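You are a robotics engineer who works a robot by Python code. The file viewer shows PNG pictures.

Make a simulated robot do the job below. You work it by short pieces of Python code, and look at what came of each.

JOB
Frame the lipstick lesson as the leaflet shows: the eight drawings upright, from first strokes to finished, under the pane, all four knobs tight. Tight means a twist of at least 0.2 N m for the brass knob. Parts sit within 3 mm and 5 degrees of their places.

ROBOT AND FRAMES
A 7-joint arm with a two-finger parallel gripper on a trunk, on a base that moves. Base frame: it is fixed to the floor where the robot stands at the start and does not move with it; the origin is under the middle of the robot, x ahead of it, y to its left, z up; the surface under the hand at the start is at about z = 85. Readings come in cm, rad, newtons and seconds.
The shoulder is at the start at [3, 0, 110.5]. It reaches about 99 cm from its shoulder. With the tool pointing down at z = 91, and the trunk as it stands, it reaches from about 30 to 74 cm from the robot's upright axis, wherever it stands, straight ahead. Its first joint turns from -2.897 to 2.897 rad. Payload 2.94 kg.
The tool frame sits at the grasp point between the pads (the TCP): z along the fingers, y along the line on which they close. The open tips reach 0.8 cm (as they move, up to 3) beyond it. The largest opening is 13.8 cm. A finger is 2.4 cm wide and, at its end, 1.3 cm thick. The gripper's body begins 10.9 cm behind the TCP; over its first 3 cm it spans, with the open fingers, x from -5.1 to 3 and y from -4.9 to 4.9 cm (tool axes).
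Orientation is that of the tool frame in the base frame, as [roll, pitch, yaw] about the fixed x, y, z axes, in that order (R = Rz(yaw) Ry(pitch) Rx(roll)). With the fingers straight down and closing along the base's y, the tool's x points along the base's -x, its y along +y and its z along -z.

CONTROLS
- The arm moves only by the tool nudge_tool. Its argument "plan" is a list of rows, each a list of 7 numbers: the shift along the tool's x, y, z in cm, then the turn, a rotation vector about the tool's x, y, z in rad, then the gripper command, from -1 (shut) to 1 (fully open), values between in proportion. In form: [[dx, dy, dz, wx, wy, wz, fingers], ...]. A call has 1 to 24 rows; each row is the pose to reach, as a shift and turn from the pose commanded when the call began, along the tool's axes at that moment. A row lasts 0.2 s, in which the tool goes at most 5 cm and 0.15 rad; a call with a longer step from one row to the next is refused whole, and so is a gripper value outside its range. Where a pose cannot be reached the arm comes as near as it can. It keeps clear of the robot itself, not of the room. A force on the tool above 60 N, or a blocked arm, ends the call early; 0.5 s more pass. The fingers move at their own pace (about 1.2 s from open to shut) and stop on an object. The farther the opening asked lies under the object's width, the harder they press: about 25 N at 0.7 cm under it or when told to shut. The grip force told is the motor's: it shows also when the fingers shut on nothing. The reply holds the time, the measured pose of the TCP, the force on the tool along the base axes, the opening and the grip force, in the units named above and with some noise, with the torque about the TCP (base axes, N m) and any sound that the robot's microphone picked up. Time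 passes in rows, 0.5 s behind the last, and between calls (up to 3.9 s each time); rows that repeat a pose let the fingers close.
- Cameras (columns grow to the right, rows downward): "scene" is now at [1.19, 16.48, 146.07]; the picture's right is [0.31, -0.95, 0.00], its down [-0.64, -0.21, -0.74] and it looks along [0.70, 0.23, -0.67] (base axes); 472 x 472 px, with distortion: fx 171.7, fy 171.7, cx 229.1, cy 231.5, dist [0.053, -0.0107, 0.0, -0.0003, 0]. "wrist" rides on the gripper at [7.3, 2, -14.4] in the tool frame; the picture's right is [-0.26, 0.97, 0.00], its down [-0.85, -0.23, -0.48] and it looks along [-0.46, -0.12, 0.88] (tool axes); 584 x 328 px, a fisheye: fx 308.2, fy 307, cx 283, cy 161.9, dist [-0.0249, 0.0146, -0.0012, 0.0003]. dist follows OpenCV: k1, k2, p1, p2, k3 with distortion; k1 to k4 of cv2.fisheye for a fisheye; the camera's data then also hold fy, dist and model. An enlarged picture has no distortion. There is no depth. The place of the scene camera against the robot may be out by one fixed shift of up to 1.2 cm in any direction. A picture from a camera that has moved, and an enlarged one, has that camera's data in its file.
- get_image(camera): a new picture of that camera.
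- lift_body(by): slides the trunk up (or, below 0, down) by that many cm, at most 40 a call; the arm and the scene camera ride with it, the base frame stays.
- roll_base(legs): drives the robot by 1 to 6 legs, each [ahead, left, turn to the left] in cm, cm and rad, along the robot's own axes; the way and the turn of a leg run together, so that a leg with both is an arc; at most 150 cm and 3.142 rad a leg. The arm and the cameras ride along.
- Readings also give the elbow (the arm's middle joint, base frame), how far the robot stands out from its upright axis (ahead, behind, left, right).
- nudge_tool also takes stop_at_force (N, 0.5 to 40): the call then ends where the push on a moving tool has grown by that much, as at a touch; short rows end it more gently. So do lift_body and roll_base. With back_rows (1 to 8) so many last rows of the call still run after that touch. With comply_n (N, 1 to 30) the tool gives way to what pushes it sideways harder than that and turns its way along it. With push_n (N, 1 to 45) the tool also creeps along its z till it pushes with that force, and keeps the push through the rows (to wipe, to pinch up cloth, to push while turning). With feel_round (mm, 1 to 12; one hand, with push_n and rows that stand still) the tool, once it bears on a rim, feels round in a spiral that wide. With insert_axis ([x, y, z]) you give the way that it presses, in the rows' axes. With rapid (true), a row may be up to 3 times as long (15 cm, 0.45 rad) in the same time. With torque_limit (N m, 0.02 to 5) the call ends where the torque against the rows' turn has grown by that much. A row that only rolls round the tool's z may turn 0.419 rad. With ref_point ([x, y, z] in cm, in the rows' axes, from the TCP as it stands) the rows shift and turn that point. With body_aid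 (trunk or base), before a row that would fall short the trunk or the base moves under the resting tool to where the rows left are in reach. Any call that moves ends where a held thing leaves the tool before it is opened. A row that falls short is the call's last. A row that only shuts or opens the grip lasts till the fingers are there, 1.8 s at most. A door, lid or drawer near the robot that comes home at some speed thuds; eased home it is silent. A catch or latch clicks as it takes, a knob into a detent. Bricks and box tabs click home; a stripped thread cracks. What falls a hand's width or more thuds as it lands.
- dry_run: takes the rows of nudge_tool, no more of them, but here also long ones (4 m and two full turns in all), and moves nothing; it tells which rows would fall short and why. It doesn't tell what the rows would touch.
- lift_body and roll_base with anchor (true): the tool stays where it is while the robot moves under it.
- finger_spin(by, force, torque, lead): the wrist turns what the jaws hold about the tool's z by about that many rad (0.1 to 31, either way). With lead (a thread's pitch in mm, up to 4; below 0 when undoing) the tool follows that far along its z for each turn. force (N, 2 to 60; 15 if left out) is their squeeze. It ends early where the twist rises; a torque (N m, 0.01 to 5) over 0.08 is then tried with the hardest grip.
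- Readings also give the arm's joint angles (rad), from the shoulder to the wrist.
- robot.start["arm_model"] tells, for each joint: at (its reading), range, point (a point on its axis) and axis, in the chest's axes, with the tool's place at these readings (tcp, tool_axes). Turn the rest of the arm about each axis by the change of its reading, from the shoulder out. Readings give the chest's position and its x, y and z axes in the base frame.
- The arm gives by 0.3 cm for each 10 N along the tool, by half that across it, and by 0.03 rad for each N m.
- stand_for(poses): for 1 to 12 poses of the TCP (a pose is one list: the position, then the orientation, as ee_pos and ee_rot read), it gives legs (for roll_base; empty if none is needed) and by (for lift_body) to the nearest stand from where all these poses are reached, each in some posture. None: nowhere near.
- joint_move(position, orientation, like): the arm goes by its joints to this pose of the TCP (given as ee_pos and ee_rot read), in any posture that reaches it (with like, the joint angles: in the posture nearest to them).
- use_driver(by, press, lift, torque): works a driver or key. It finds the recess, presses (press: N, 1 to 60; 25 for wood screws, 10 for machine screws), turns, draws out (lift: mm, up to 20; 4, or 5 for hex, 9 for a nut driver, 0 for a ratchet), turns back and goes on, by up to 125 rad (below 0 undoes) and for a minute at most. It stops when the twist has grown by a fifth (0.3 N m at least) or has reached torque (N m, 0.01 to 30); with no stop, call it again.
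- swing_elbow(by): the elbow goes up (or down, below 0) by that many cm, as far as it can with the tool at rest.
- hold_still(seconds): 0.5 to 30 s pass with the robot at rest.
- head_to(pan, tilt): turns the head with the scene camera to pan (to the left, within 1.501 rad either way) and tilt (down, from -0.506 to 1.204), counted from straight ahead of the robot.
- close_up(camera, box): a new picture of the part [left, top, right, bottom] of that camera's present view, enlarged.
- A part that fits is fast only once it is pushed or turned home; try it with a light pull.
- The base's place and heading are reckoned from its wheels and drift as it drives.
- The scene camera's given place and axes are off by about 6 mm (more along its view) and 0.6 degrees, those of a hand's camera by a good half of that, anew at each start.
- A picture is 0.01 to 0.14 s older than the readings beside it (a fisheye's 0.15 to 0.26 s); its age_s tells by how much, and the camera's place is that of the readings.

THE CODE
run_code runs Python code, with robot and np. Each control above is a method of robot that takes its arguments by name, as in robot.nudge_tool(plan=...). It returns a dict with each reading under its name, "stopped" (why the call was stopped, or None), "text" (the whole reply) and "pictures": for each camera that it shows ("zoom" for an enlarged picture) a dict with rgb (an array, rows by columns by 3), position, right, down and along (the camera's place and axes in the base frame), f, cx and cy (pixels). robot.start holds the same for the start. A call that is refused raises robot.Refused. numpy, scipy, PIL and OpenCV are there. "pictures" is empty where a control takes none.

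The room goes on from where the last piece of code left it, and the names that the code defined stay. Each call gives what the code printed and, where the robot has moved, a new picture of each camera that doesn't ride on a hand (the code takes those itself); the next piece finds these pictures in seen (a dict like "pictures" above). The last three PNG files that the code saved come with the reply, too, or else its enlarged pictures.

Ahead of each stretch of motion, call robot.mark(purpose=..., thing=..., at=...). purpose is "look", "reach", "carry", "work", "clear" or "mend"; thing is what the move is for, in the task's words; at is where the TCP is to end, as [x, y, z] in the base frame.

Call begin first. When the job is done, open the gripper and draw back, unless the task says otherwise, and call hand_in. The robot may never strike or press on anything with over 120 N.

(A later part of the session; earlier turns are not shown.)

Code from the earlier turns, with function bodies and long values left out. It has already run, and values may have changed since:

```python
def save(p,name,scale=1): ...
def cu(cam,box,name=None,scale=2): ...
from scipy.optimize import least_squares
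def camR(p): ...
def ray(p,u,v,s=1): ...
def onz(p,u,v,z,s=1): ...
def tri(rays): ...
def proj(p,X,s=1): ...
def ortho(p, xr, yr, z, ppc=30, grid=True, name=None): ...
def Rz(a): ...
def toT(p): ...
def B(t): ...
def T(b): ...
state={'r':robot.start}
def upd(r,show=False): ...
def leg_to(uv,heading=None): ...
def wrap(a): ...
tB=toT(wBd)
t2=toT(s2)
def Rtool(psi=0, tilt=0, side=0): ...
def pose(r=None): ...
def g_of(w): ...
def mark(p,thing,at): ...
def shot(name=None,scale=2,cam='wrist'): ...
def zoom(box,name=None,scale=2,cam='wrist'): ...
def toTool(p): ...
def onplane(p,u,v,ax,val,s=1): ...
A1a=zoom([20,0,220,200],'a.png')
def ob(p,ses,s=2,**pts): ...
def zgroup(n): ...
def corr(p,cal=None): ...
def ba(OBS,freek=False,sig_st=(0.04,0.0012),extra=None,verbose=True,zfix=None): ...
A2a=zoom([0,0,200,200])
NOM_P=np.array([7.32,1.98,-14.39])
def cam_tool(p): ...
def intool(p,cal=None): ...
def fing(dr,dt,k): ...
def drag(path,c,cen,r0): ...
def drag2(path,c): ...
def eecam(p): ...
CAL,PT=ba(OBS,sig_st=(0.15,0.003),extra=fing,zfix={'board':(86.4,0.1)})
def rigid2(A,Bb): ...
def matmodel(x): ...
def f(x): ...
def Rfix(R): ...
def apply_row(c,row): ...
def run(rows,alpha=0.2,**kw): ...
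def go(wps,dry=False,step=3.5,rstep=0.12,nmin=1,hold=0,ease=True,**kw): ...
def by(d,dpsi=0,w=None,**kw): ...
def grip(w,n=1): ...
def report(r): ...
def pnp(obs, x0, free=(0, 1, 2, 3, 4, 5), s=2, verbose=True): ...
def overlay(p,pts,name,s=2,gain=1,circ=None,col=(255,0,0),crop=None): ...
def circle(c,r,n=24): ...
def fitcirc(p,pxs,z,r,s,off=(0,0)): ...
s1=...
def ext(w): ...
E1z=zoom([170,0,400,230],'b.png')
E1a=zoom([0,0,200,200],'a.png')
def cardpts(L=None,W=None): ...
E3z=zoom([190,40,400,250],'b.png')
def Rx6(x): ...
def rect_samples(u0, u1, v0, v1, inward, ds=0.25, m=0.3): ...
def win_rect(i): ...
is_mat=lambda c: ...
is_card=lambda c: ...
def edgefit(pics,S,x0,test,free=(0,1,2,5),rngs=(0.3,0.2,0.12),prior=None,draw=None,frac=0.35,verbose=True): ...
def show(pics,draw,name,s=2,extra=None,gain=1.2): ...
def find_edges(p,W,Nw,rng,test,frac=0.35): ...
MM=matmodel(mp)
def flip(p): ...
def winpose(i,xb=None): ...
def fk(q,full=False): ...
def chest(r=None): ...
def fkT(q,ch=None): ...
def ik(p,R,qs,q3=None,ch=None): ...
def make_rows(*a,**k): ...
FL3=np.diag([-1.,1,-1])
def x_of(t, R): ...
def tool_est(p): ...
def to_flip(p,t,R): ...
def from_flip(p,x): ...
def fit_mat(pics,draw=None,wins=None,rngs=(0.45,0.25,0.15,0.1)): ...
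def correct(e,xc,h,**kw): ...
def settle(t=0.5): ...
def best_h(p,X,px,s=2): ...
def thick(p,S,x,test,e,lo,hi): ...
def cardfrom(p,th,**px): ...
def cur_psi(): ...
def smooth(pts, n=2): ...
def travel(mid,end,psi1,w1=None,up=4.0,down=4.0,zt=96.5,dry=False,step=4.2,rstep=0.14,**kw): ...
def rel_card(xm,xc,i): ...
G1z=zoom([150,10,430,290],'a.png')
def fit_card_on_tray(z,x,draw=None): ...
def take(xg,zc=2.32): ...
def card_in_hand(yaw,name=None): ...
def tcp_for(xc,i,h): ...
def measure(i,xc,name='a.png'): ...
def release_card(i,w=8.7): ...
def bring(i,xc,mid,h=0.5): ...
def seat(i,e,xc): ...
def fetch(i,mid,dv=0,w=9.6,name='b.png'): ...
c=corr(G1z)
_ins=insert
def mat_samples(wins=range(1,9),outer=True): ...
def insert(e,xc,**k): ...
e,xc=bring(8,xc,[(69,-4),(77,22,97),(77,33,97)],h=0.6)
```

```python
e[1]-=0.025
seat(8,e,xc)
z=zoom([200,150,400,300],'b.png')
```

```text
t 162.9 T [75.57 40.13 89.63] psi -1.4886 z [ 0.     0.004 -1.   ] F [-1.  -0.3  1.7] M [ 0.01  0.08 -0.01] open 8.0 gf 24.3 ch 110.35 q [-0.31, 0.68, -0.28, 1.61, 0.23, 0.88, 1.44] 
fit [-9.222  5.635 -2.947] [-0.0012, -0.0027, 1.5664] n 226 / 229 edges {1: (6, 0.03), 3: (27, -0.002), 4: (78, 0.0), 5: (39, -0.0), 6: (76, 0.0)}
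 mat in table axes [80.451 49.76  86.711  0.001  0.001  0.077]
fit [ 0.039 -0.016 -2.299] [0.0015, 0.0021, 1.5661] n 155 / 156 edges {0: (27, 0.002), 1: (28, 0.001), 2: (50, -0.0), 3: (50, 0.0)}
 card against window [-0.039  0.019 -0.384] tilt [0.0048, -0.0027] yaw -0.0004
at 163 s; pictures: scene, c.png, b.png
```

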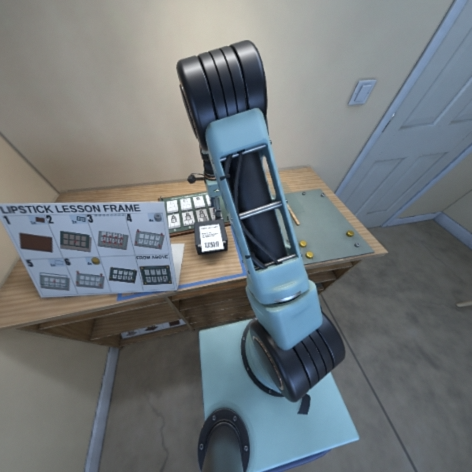

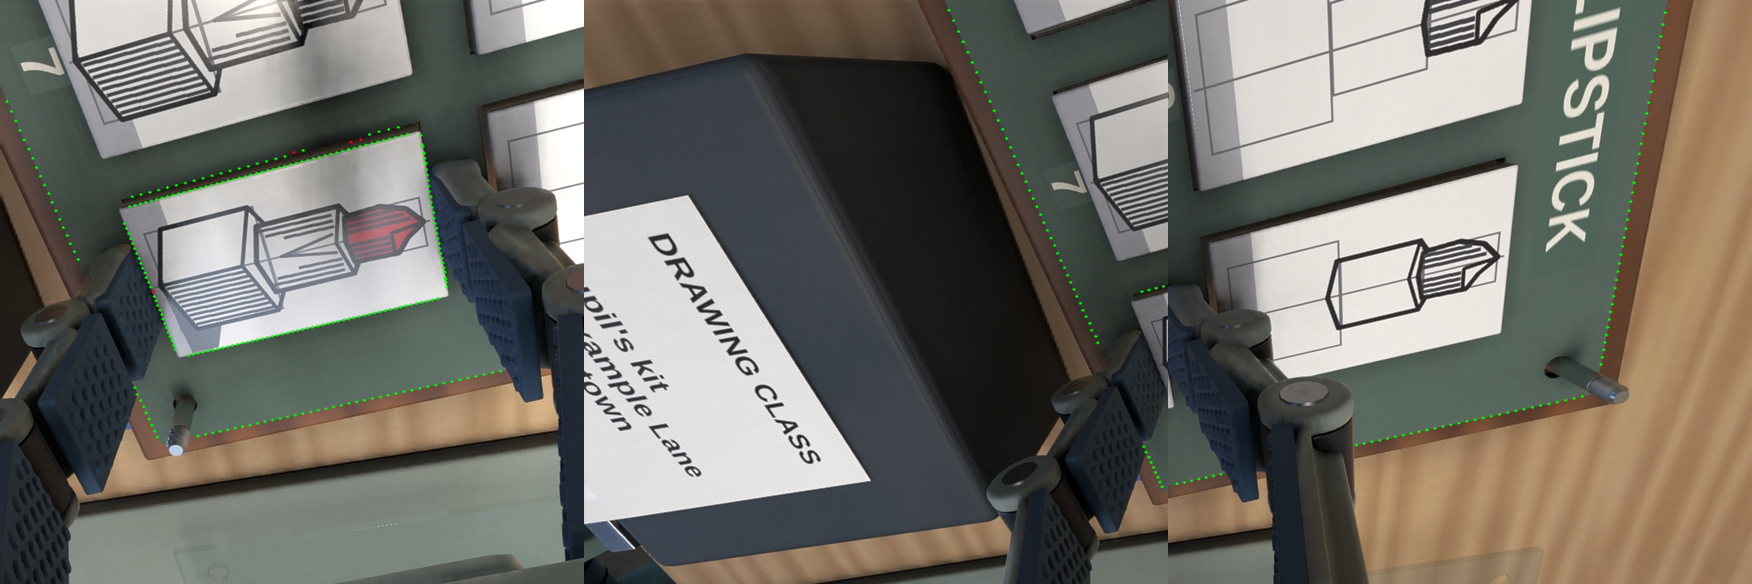

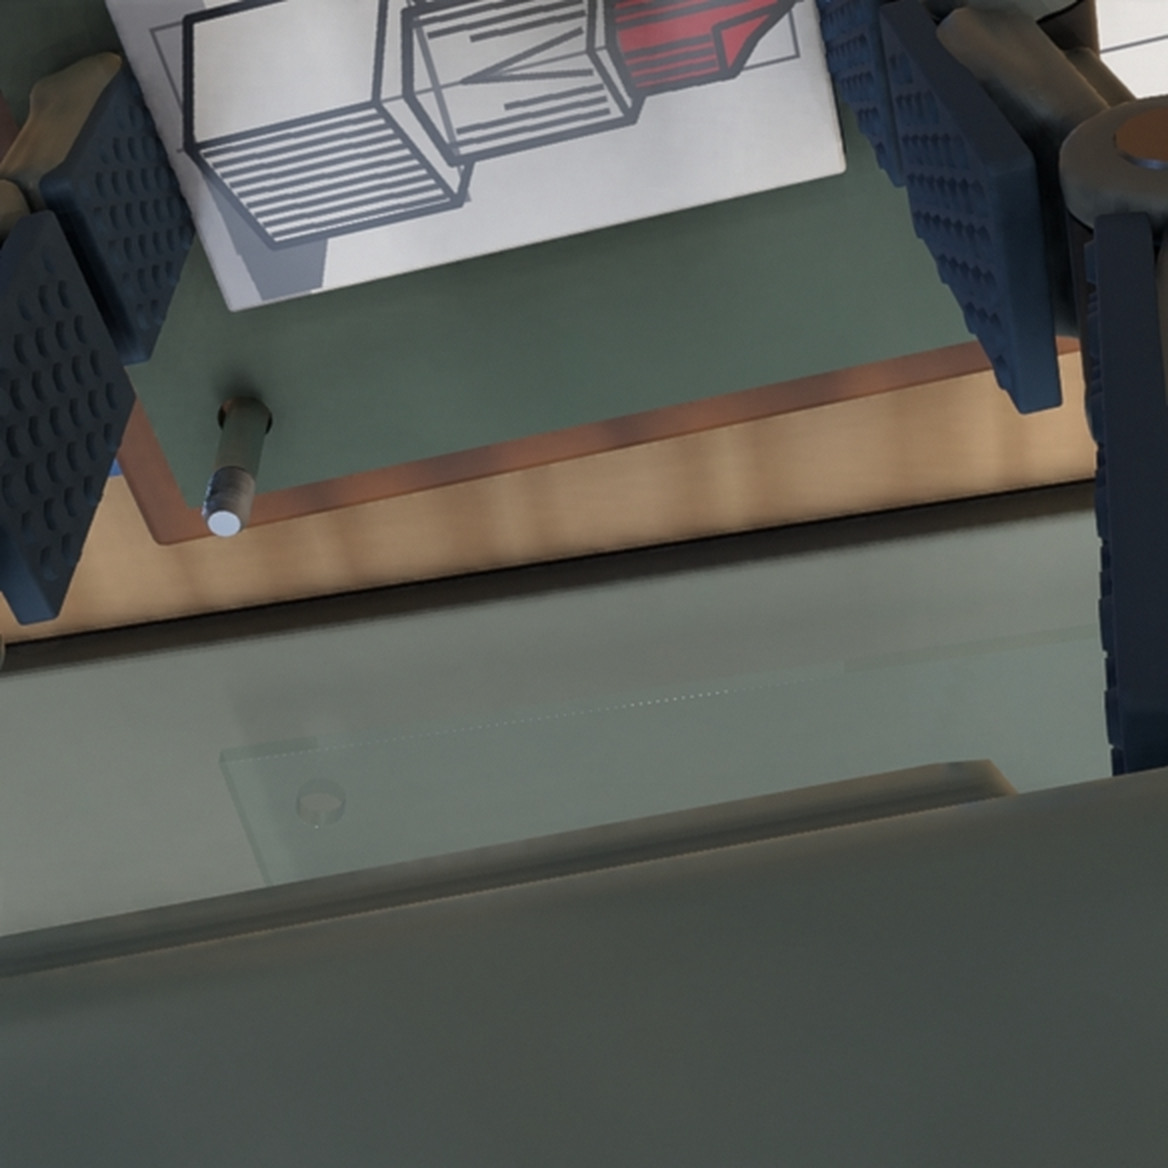

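```python
BOARD=np.array([80.44,49.76,86.67,0.079])
STUD={k:BOARD[:3]+Rz(BOARD[3])@MM['mh'+k]+[0,0,2.3] for k in ('FR','FL','BR','BL')}; print(STUD)
cB=corr(tB); c1a=corr(A1a); c2a=corr(A2a)
known=[(PT['sFRb'],(586,385)),(PT['sFRt'],(582,352)),(PT['sBRb'],(548,171)),(PT['sBRt'],(545,141)),(PT['sBLb'],(123,226)),(PT['sBLt'],(109,196)),(PT['tapeBR'],(802,330)),(PT['tapeBRi'],(787,346)),(PT['tapeFRi'],(922,850)),(PT['mhBL'],(890,292)),(PT['bFR'],(631,407))]
def fs(x):
    q=corr(t2,dict(dr=x[:3],dt=x[3:],k=1)); return np.r_[np.concatenate([proj(q,X,2)[0]-px for X,px in known])/1.5,x[:3]/0.01,x[3:]/1.0]
s=least_squares(fs,np.zeros(6)); SCAL=dict(dr=s.x[:3],dt=s.x[3:],k=1); print(s.x,np.abs(s.fun).max())
q2=corr(t2,SCAL)
LT=tri([ray(cB,306,266,2),ray(q2,304,289,2)]); print('leaflet TR',LT)
print('top edge',onz(cB,810,218,LT[0][2],2),onz(q2,0,294,LT[0][2],2),'foot FR',onz(corr(toT(s1),SCAL),354,580,85,2))
c=corr(E1a); print('S4',onz(c,238,611,86.87,2),'K4',onz(c,383,809,87.3,2),'K3',onz(c,954,308,87.3,2),'K2',onz(c,1066,555,87.3,2))
print('S3',tri([ray(corr(E1z),375,418,2),ray(corr(G1z),246,333,2),ray(corr(E3z),171,158,2)]),PT['sp1'],PT['sp2'],PT['sp3'])
c=corr(E3z); print('OD',np.linalg.norm(onz(c,100,158,86.85,2)-onz(c,243,158,86.85,2)),'ID',np.linalg.norm(onz(c,137,158,86.85,2)-onz(c,206,158,86.85,2)))
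c=corr(E1a); X=onz(c,238,611,86.87,2)
print([ (h,np.round(proj(c,circle(X-[0,0,h],0.8),2)[:,0].max())) for h in (1.1,1.2,1.3,1.4)],'seen 327')
X=onz(c,383,809,87.3,2); print('knob', [(h,np.round(proj(c,circle(X-[0,0,h],1.3),2)[:,0].max())) for h in (1.5,1.6,1.7,1.8)],'seen 479',np.round(proj(c,circle(X,1.3),2)[:,0].min()),'seen 334')
```

```text
{'FR': array([71.357, 35.285, 88.97 ]), 'FL': array([69.193, 62.625, 88.97 ]), 'BR': array([91.687, 36.895, 88.97 ]), 'BL': array([89.523, 64.235, 88.97 ])}
[-0.004  0.009 -0.006  0.194 -0.467  1.487] 1.596814118273187
leaflet TR (array([ 58.865,  55.38 , 111.583]), [0.012, 0.012])
Traceback (most recent call last):
  File "code74", line 10, in <module>
    print('top edge',onz(cB,810,218,LT[0][2],2),onz(q2,0,294,LT[0][2],2),'foot FR',onz(corr(toT(s1),SCAL),354,580,85,2))
                                                                                            ~~~^^^^
  File "code8", line 4, in toT
    q=dict(p); M=Rz(-TH)
TypeError: cannot convert dictionary update sequence element #0 to a sequence
at 163 s; pictures: none, as the robot has not moved
```

```python
print('top edge',onz(cB,810,218,LT[0][2],2),onz(q2,0,294,LT[0][2],2))
c=corr(E1a); print('S4',onz(c,238,611,86.87,2),'K4',onz(c,383,809,87.3,2),'K3',onz(c,954,308,87.3,2),'K2',onz(c,1066,555,87.3,2))
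print('S3',tri([ray(corr(E1z),375,418,2),ray(corr(G1z),246,333,2),ray(corr(E3z),171,158,2)]),PT['sp1'],PT['sp2'],PT['sp3'])
c=corr(E3z); print('OD',np.linalg.norm(onz(c,100,158,86.85,2)-onz(c,243,158,86.85,2)),'ID',np.linalg.norm(onz(c,137,158,86.85,2)-onz(c,206,158,86.85,2)))
c=corr(E1a); X=onz(c,238,611,86.87,2)
print([ (h,np.round(proj(c,circle(X-[0,0,h],0.8),2)[:,0].max())) for h in (1.1,1.2,1.3,1.4)],'seen 327',np.round(proj(c,circle(X,0.8),2)[:,0].min()),'seen 205')
X=onz(c,383,809,87.3,2); print('knob', [(h,np.round(proj(c,circle(X-[0,0,h],1.3),2)[:,0].max())) for h in (1.5,1.6,1.7,1.8)],'seen 479',np.round(proj(c,circle(X,1.3),2)[:,0].min()),'seen 334')
for u,v,ps,tl in [(89.5,64.2,0.42,0.0),(89.5,64.2,0.42,0.17),(89.5,64.2,0.42,0.22),(91.7,36.9,0,0),(91.7,36.9,0,0.1)]:
    R=Rtool(ps,tl); p=np.array([u,v,90.5+2.3])-R[:,2]*3-[0,0,3]
    q,e=ik(p+[0,0,1],R,np.array([-0.3,1.1,0,0.6,0,1.4,0.0]),0); print(u,v,tl,q.round(2),round(e,3))
```

```text
top edge [ 60.078  63.397 111.583] [ 60.421  65.601 111.583]
S4 [ 49.29  -12.809  86.87 ] K4 [ 54.621 -12.893  87.3  ] K3 [48.101  8.011 87.3  ] K2 [53.254  8.207 87.3  ]
S3 (array([56.142, 12.688, 87.109]), [0.018, 0.011, 0.014]) [82.598 -6.318 86.833] [ 79.685 -15.016  86.833] [56.404 12.751 86.833]
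OD 1.5362062782505808 ID 0.7412463425371749
[(1.1, np.float64(322.0)), (1.2, np.float64(326.0)), (1.3, np.float64(330.0)), (1.4, np.float64(334.0))] seen 327 200.0 seen 205
knob [(1.5, np.float64(485.0)), (1.6, np.float64(488.0)), (1.7, np.float64(492.0)), (1.8, np.float64(495.0))] seen 479 329.0 seen 334
89.5 64.2 0.0 [-0.41  1.33  0.    0.19  0.    1.56  0.01] 1.725
89.5 64.2 0.17 [-0.41  1.12  0.    0.62 -0.    1.23  0.01] 0.0
89.5 64.2 0.22 [-0.41  1.04  0.    0.79 -0.    1.1   0.01] 0.0
91.7 36.9 0 [-0.04  1.17 -0.    0.5  -0.    1.47  0.05] 0.0
91.7 36.9 0.1 [-0.04  1.   -0.    0.85 -0.01  1.2   0.05] 0.0
at 163 s; pictures: none, as the robot has not moved
```

```python
release_card(8,8.4)
SP={3:np.array([56.2,12.69,86.88]),4:np.array([49.25,-12.8,86.88]),1:np.array([82.5,-6.3,86.88]),2:np.array([79.6,-15.0,86.88])}
tg=np.array([56.2,12.69,89.4]); mark('reach','spacer',tg)
r=travel([(76,33,96.5),(63,18,96)],tg+[0,0,1.6],-np.pi/2,3.0,up=6,down=4); settle()
H1=zoom([240,70,330,160],'a.png')
```

```text
t 164.0 T [75.56 40.13 89.61] psi -1.4886 z [ 0.     0.004 -1.   ] F [ 0.4 -1.   0.9] M [-0.03 -0.    0.01] open 8.39 gf 0.0 ch 110.34 q [-0.31, 0.68, -0.28, 1.61, 0.23, 0.88, 1.44] 
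t 167.0 T [55.99 12.76 91.19] psi -1.5726 z [ 0.001 -0.001 -1.   ] F [ 0.7 -0.1  0.3] M [0.02 0.   0.03] open 3.05 gf 0.1 ch 110.35 q [0.18, 0.37, -0.44, 2.12, 0.24, 0.7, 0.8]
at 168 s; pictures: scene, a.png
```

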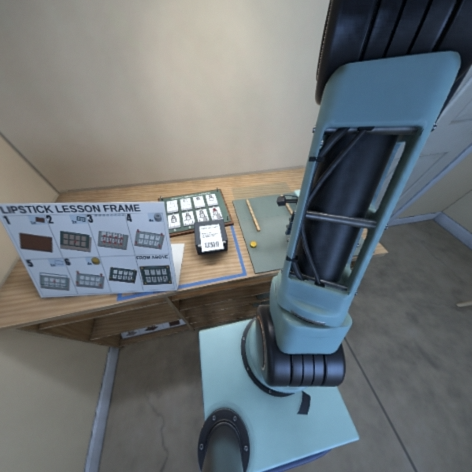

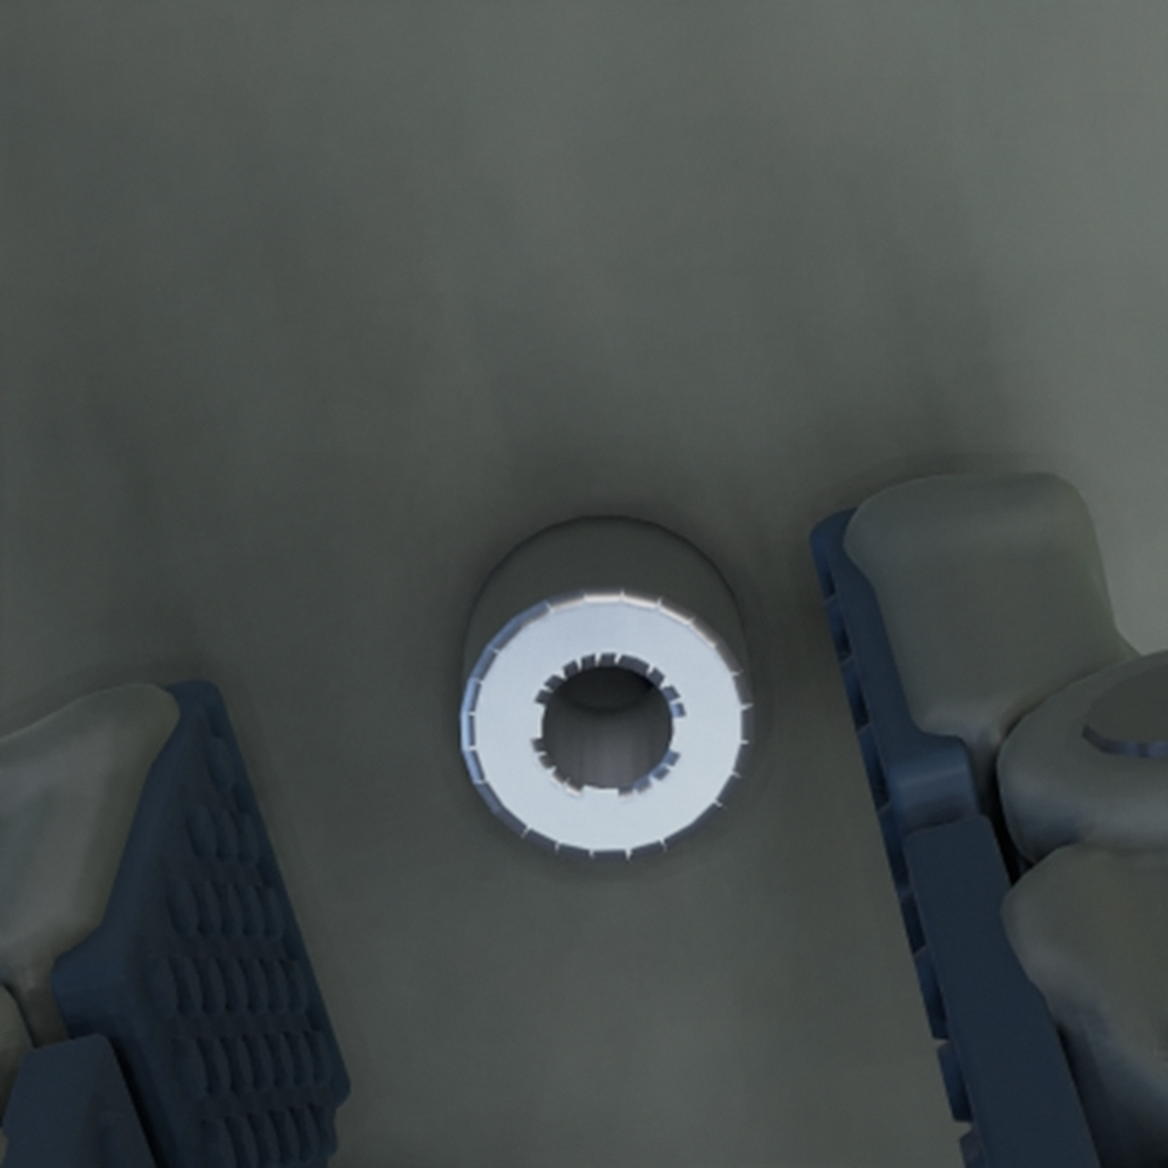

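```python
f=flip(H1); zt=86.88-tool_est(H1)[0][2]; X=onz(f,607,725,zt,2); print(zt,X,state['cmd'][0])
print('OD',np.linalg.norm(onz(f,461,725,zt,2)-onz(f,754,725,zt,2)),'ID',np.linalg.norm(onz(f,543,725,zt,2)-onz(f,673,725,zt,2)))
print([(h,np.round(proj(f,circle(X-[0,0,h],0.76,72),2)[:,1].min())) for h in (1.0,1.1,1.2,1.3,1.4)],'seen 516',np.round(proj(f,circle(X,0.76,72),2)[:,1].min()),'seen 591')
p,R=state['cmd']; d=R@FL3@(X+[0,0,2.55])
go([(p+d*[1,1,0.5],R,2.4),(p+d,R)],step=0.9); r=grip(0.7); settle()
H2=zoom([240,70,330,160],'a.png')
```

```text
-4.29556449914935 [ 0.086  0.181 -4.296] [56.158 12.704 91.038]
OD 1.5815582435148507 ID 0.7017148797671374
[(1.0, np.float64(529.0)), (1.1, np.float64(523.0)), (1.2, np.float64(518.0)), (1.3, np.float64(512.0)), (1.4, np.float64(506.0))] seen 516 591.0 seen 591
t 168.3 T [56.3  12.67 89.31] psi -1.5726 z [-0.001 -0.001 -1.   ] F [-0.4 -0.2 -0.1] M [-0.03 -0.   -0.01] open 2.41 gf 0.1 ch 110.35 q [0.2, 0.41, -0.42, 2.12, 0.27, 0.66, 0.78] 
t 169.1 T [56.29 12.68 89.34] psi -1.5726 z [ 0.001 -0.001 -1.   ] F [0.1 0.6 0.1] M [-0.01  0.03  0.01] open 1.61 gf 20.4 ch 110.35 q [0.2, 0.41, -0.42, 2.12, 0.27, 0.66, 0.78] 
   > mean force: [-0.25, 0.14, 0.32]
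at 170 s; pictures: scene, a.png
```

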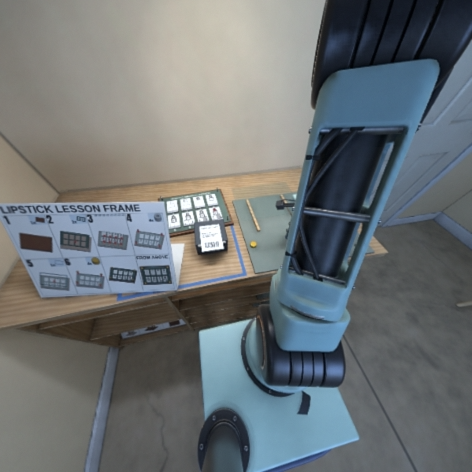

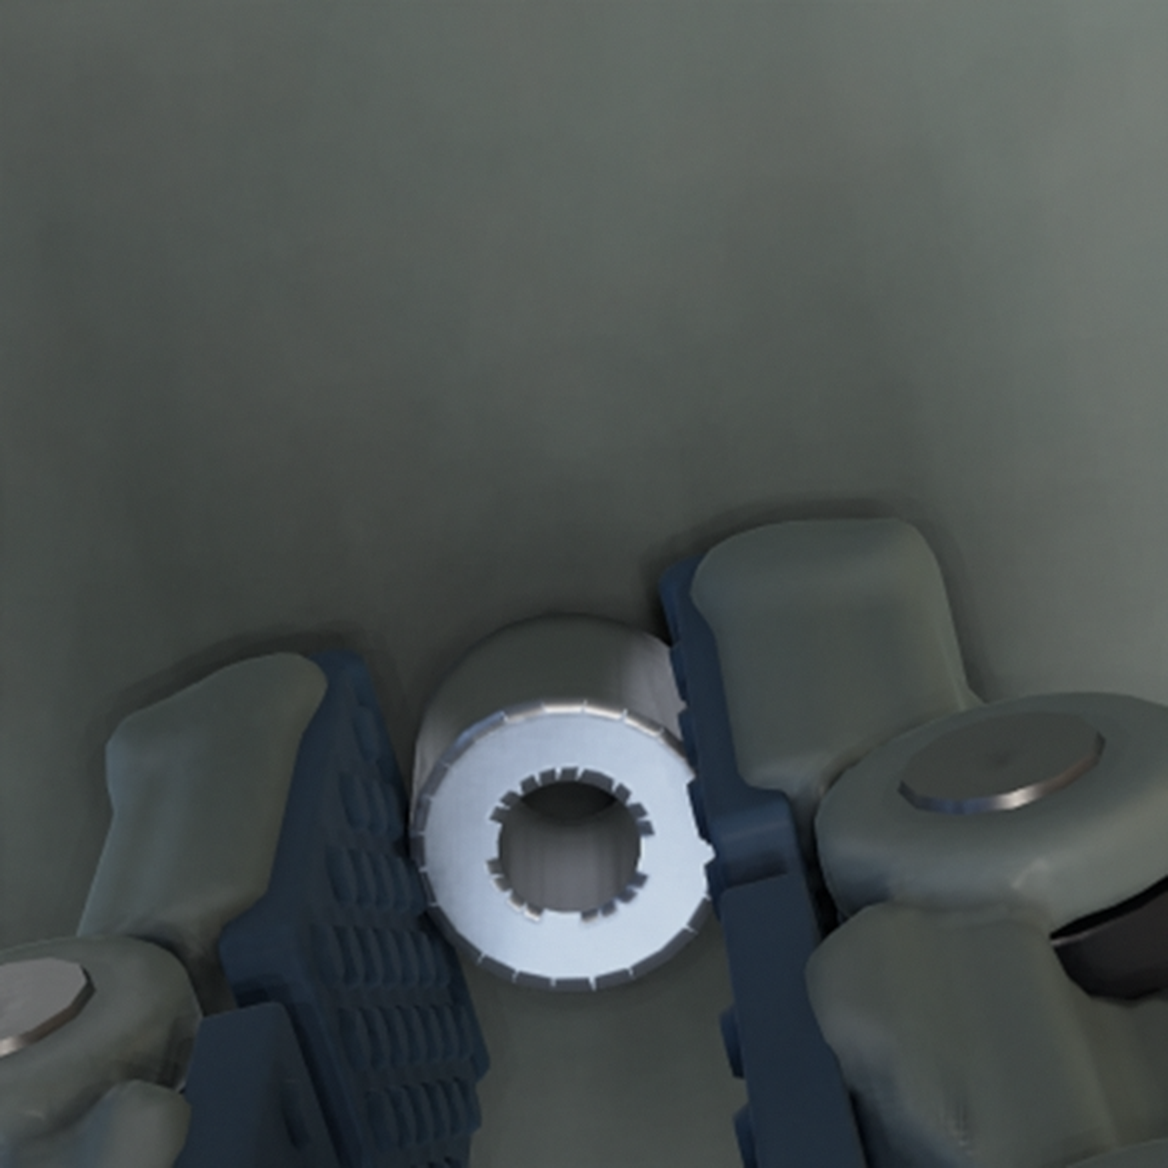

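```python
f=flip(H2)
for z in (-2.55,-2.65,-2.75): print(z,onz(f,570,846,z,2),np.linalg.norm(onz(f,570,701,z,2)-onz(f,570,992,z,2)))
xsp=onz(f,570,846,-2.65,2); SH=1.2
R=Rtool(-np.pi/2); tg=STUD['FL']+[0,0,1.3+SH]-R@FL3@xsp
mark('carry','spacer',tg-[0,0,3.6])
r=travel([(68,24,96),(76,38,98),(73,54,98)],tg,-np.pi/2,up=6,down=3); settle()
H3=zoom([230,40,350,160],'a.png'); H3c=zoom([170,40,400,270]); H3b=zoom([350,30,530,210])
```

```text
-2.55 [-0.011 -0.002 -2.55 ] 1.5767535105159534
-2.65 [ 0.031 -0.013 -2.65 ] 1.5857219137534033
-2.75 [ 0.072 -0.024 -2.75 ] 1.5946903169908533
t 171.5 T [68.01 25.12 96.46] psi -1.5706 z [-0.006 -0.004 -1.   ] F [ 0.2  0.3 -0.4] M [-0.03  0.04 -0.03] open 0.67 gf 0.0 ch 110.35 q [-0.12, 0.42, -0.38, 1.84, 0.18, 0.93, 1.24] STOP
   > stopped in row 8: the held thing left the tool; the commanded pose is now the measured one
at 172 s; pictures: scene, a.png
```

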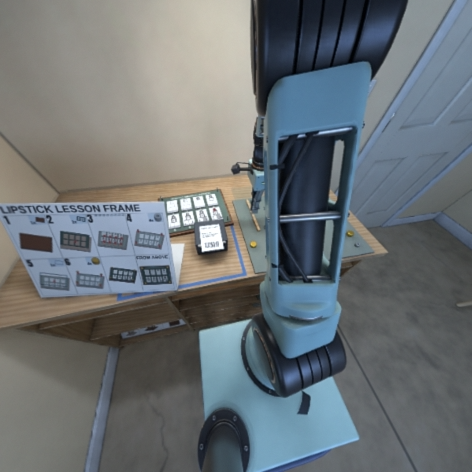

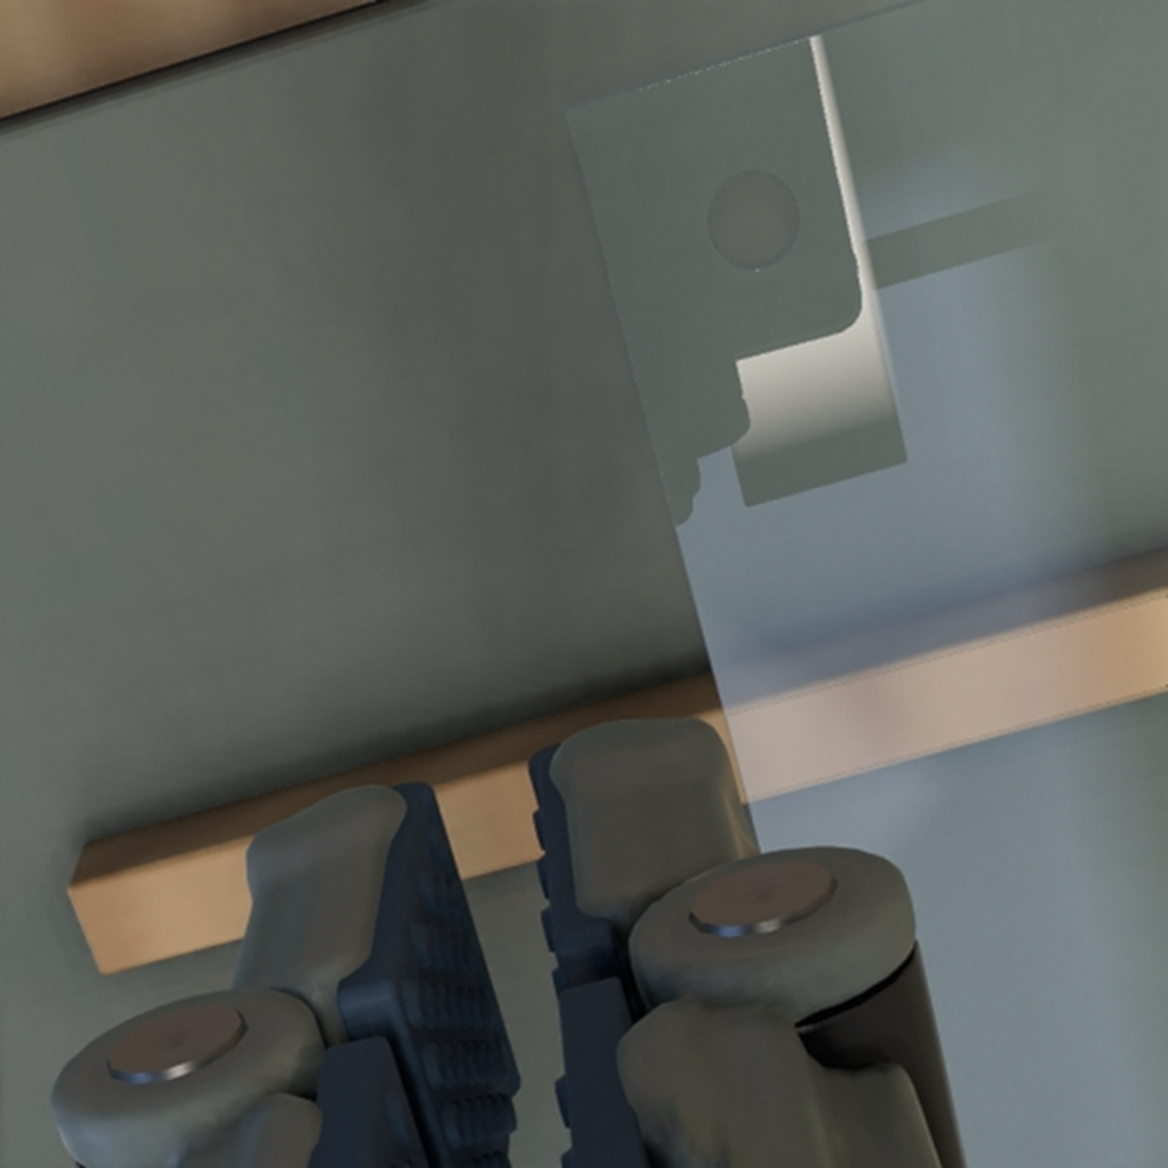

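```python
print(r['text'])
H4=shot('a.png'); s=zoom([225,195,385,295],'b.png',cam='scene')
```

```text
time_s: 171.5
ee_pos: [56.93, 44.9, 96.46]
ee_rot: [-3.136, 0.004, 1.885]
ft_force: [0.1, 0.3, -0.4]
ft_torque: [-0.04, 0.03, -0.03]
opening: 0.67
gripper_force: 0.0
joint angles: [-0.115, 0.419, -0.382, 1.836, 0.185, 0.927, 1.236]
elbow: [27.06, 45.1, 142.19]
joints allow a turn about the tool's z of: [2.443, -5.236]
trunk travel left (down, up): [-32.5, 12.9]
robot x, y, heading: [7.84, 38.26, 0.325]
stands out: [53.9, 28.3, 28.3, 28.3]
chest position: [7.81, 37.93, 110.35]
chest axes: [[0.9474, 0.3201, -0.0006], [-0.3201, 0.9474, -0.0009], [0.0003, 0.001, 1.0]]
head pan, tilt: [-0.199, 0.899]
stopped in row 8: the held thing left the tool; the commanded pose is now the measured one
at 172 s; pictures: a.png, b.png
```

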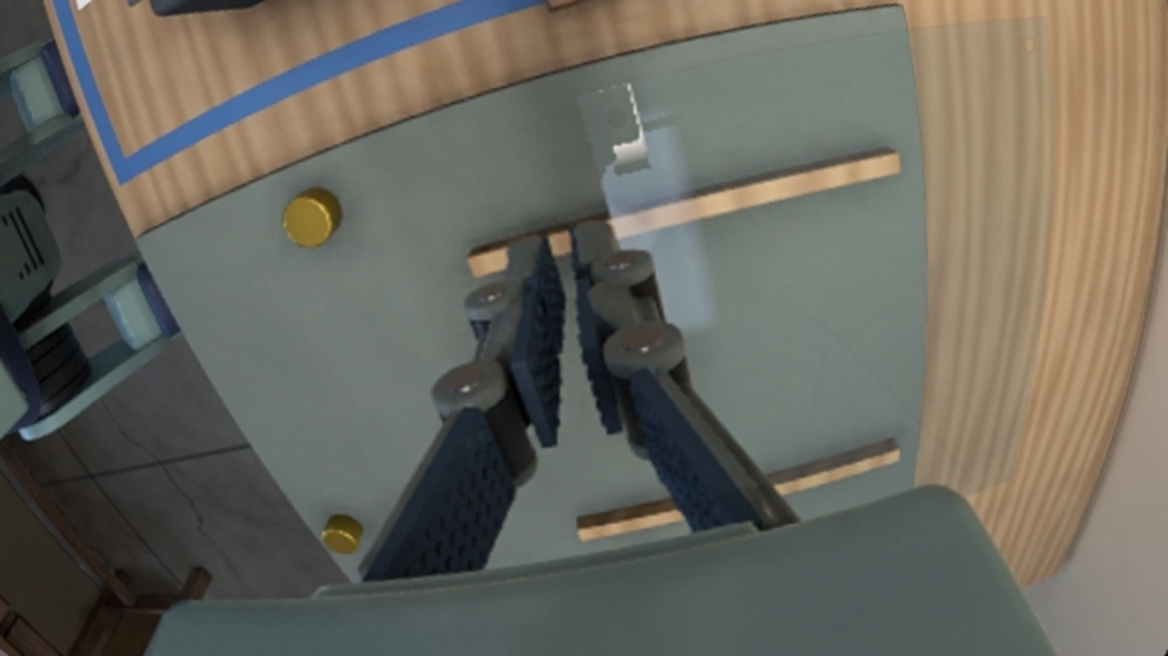

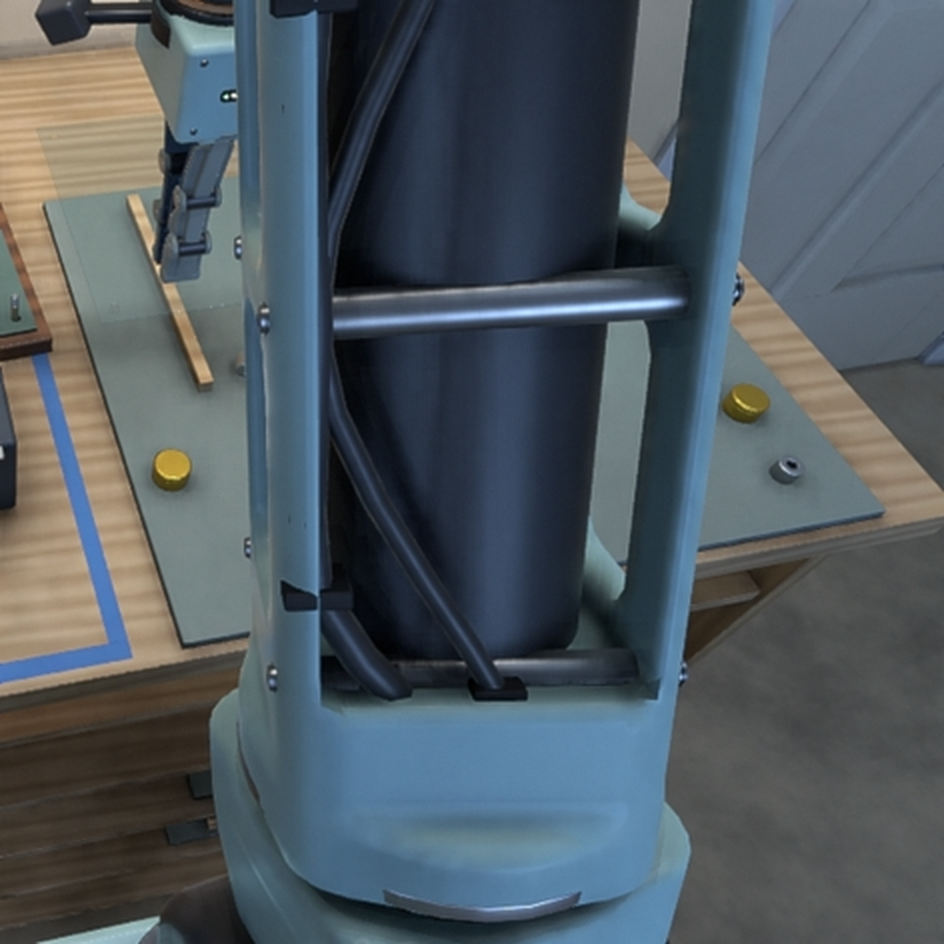

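```python
s=zoom([253,215,283,245],'b.png',cam='scene')
z=zoom([200,110,300,210],'a.png')
print(onz(corr(s,SCAL),400,700,86.3,2))
```

```text
[59.399 21.58  86.3  ]
at 172 s; pictures: b.png, a.png
```

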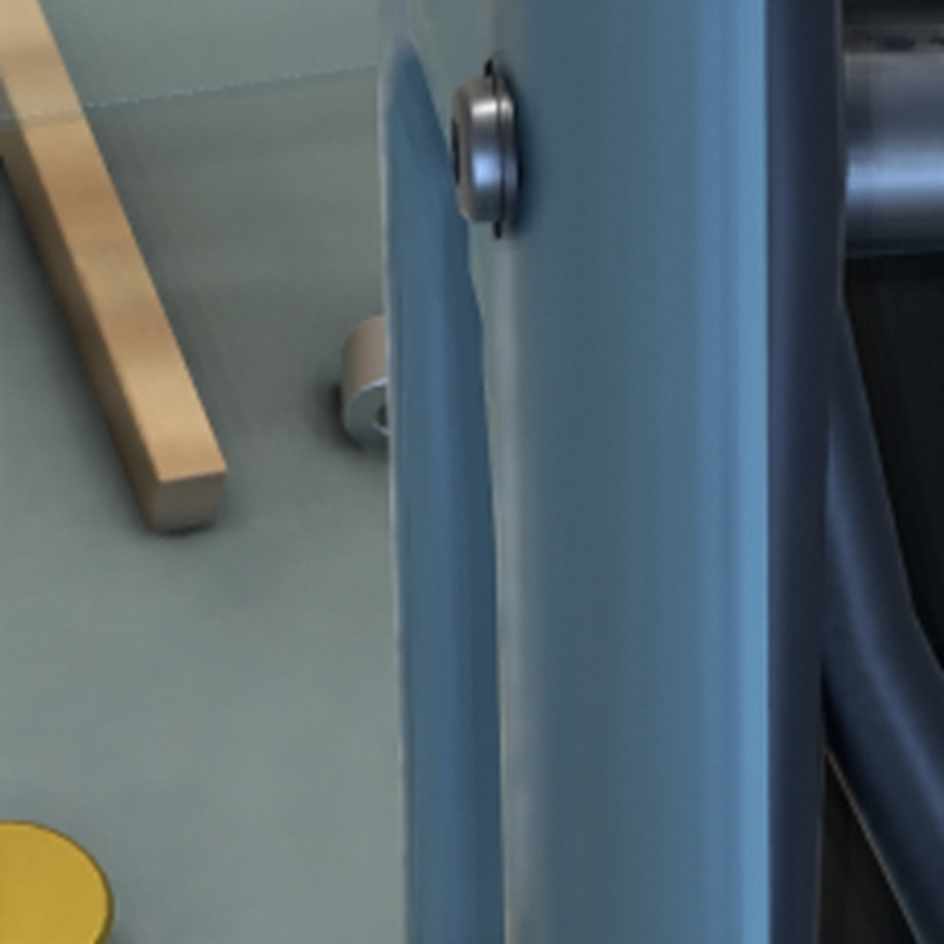

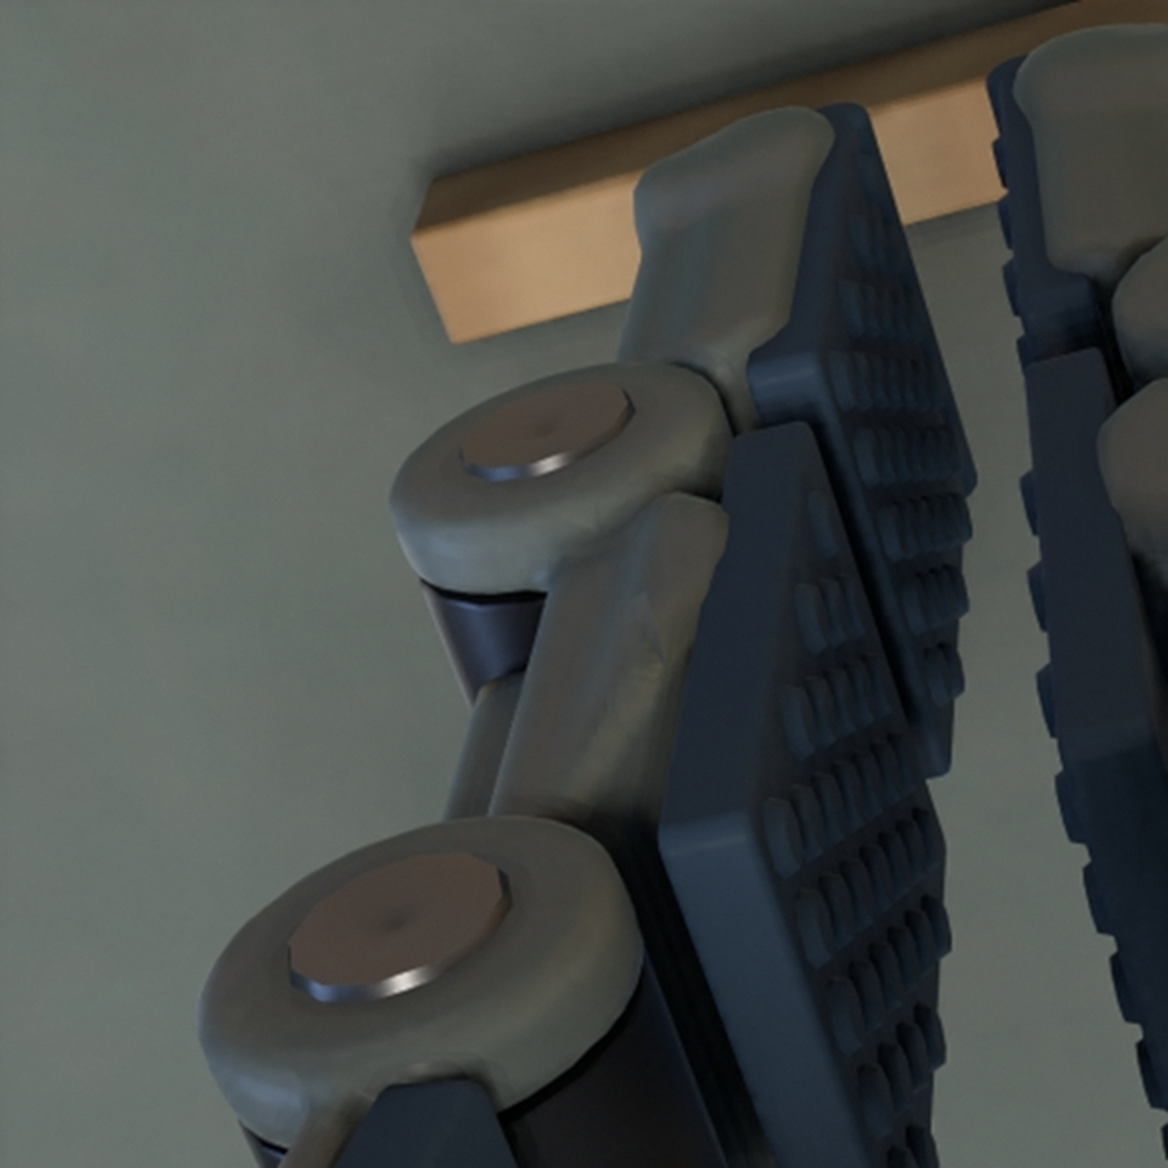

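```python
print(onz(corr(s,SCAL),392,395,86.4,2))
mark('mend','spacer',(64.5,20,95))
state['cmd']=(state['cmd'][0],Rtool(-np.pi/2))
r=go([((65.5,20,95.5),Rtool(0,-0.3),3.2)],rstep=0.14); settle()
H5=shot('a.png'); H5z=zoom([220,20,360,160],'b.png')
```

```text
[64.352 20.075 86.4  ]
t 175.2 T [65.43 20.08 95.42] psi -0.0041 z [-0.299 -0.006 -0.954] F [-0.2 -0.2 -0.6] M [ 0.01 -0.01  0.03] open 3.15 gf 0.0 ch 110.35 q [0.21, 0.58, -0.08, 1.6, -0.04, 1.25, -0.25]
at 176 s; pictures: scene, a.png, b.png
```

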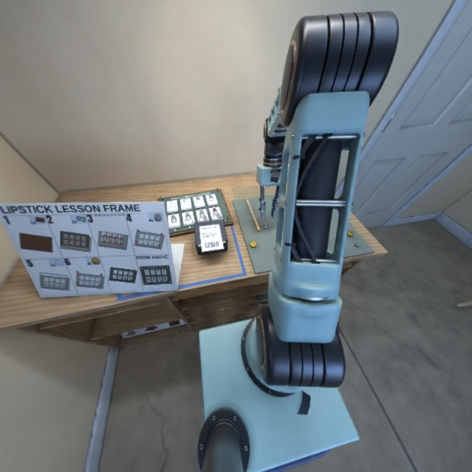

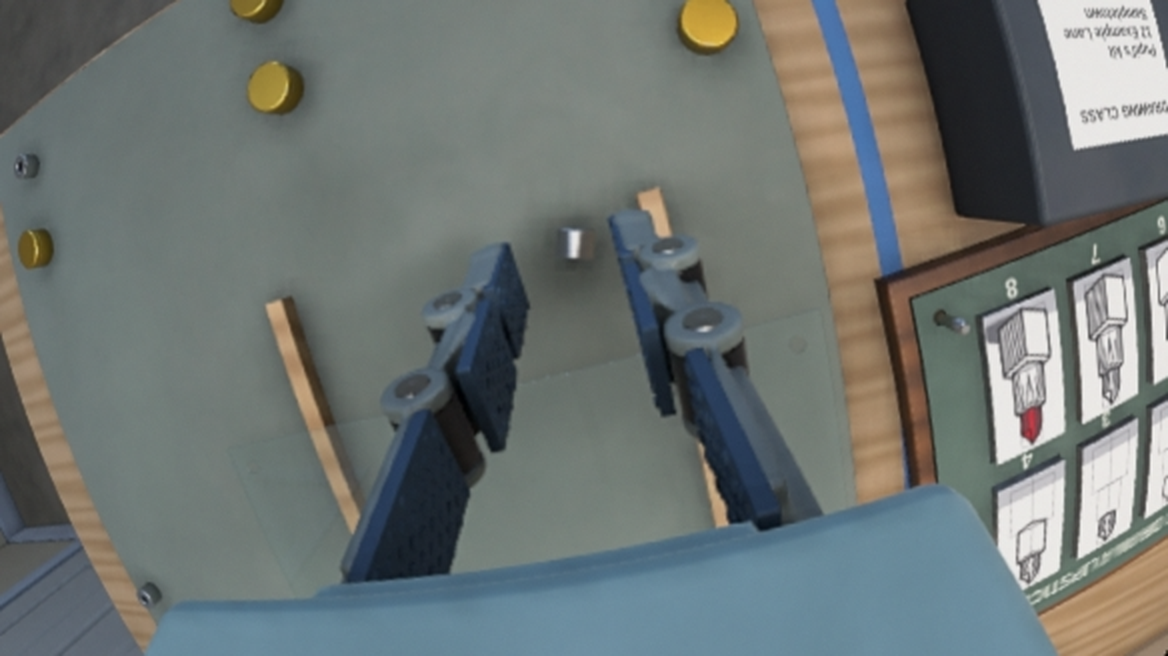

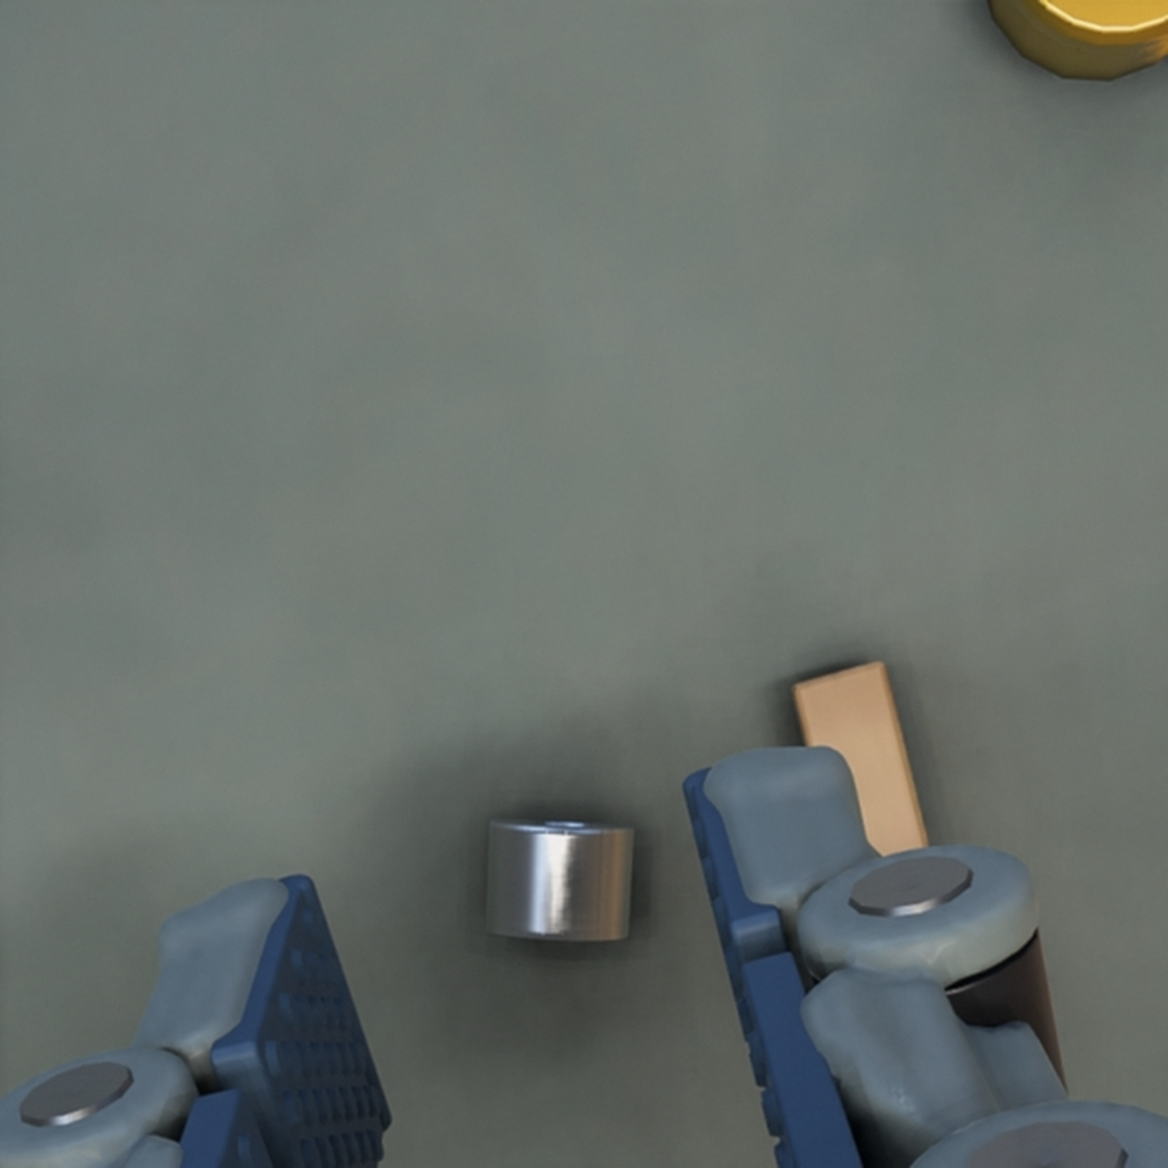

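```python
c=corr(H5z); C4=np.array([onz(c,*px,86.38,2) for px in [(490,822),(634,829),(629,937),(487,933)]]); cen=C4.mean(0); ax=(C4[2]+C4[3]-C4[0]-C4[1])/2
pa=np.arctan2(ax[1],ax[0]); print(cen,np.linalg.norm(ax),np.linalg.norm(C4[0]-C4[1]),pa, 'strip',onz(c,794,687,87,2))
qn=np.array(state['r']['joint angles'])
for b in (0.6,0.7,0.78):
    R=Rtool(pa,-b); p=cen-R[:,2]*2.7; q,e=ik(p,R,qn); print('pick',b,q.round(2),round(e,3))
    for P,ps in [((62,12),pa),((62,8),-0.6),((60,0),-0.9),((58,14),-1.2)]:
        R=Rtool(ps,np.pi/2-b); p=np.array([*P,86.2])-R[:,2]*2.7; q,e=ik(p,R,qn); print('   put',P,ps,q.round(2),round(e,3),'cam',(p+R@NOM_P).round(1))
```

```text
[64.339 19.828 86.38 ] 1.2031989025652023 1.587859294495517 -0.2924489080916517 strip [62.965 22.782 87.   ]
pick 0.6 [ 0.26  0.94 -0.11  1.26  0.06  1.54 -0.07] 0.0
   put (62, 12) -0.2924489080916517 [ 0.77  0.6   0.03  2.68 -0.4  -1.08 -0.08] 0.0 cam [45.1 19.2 89.8]
   put (62, 8) -0.6 [ 0.42  0.6  -0.13  2.65  0.03 -1.07  0.09] 0.0 cam [48.1 19.9 89.8]
   put (60, 0) -0.9 [ 0.3   0.62 -0.28  2.54  0.27 -0.92  0.19] 0.0 cam [50.2 15.5 89.8]
   put (58, 14) -1.2 [-0.61  0.68 -0.51  2.52  1.35 -0.66  0.08] 0.0 cam [53.2 31.7 89.8]
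pick 0.7 [ 0.27  1.04 -0.1   1.12  0.06  1.68 -0.06] 0.0
   put (62, 12) -0.2924489080916517 [ 0.73  0.49  0.02  2.65 -0.4  -0.87 -0.01] 0.0 cam [45.5 19.  91.6]
   put (62, 8) -0.6 [ 0.43  0.5  -0.13  2.62  0.02 -0.84  0.08] 0.0 cam [48.4 19.7 91.6]
   put (60, 0) -0.9 [ 0.33  0.54 -0.28  2.5   0.25 -0.72  0.14] 0.0 cam [50.5 15.2 91.6]
   put (58, 14) -1.2 [-0.5   0.57 -0.47  2.52  1.35 -0.61 -0.05] 0.0 cam [53.4 31.3 91.6]
pick 0.78 [ 0.27  1.12 -0.1   1.    0.06  1.8  -0.06] 0.0
   put (62, 12) -0.2924489080916517 [ 0.72  0.43  0.04  2.61 -0.41 -0.69  0.04] 0.0 cam [46.  18.9 93. ]
   put (62, 8) -0.6 [ 0.44  0.44 -0.12  2.58  0.01 -0.66  0.07] 0.0 cam [48.8 19.4 93. ]
   put (60, 0) -0.9 [ 0.35  0.49 -0.28  2.46  0.24 -0.56  0.11] 0.0 cam [50.8 14.8 93. ]
   put (58, 14) -1.2 [-0.39  0.5  -0.42  2.52  1.38 -0.56 -0.17] 0.0 cam [53.6 30.8 93. ]
at 176 s; pictures: none, as the robot has not moved
```

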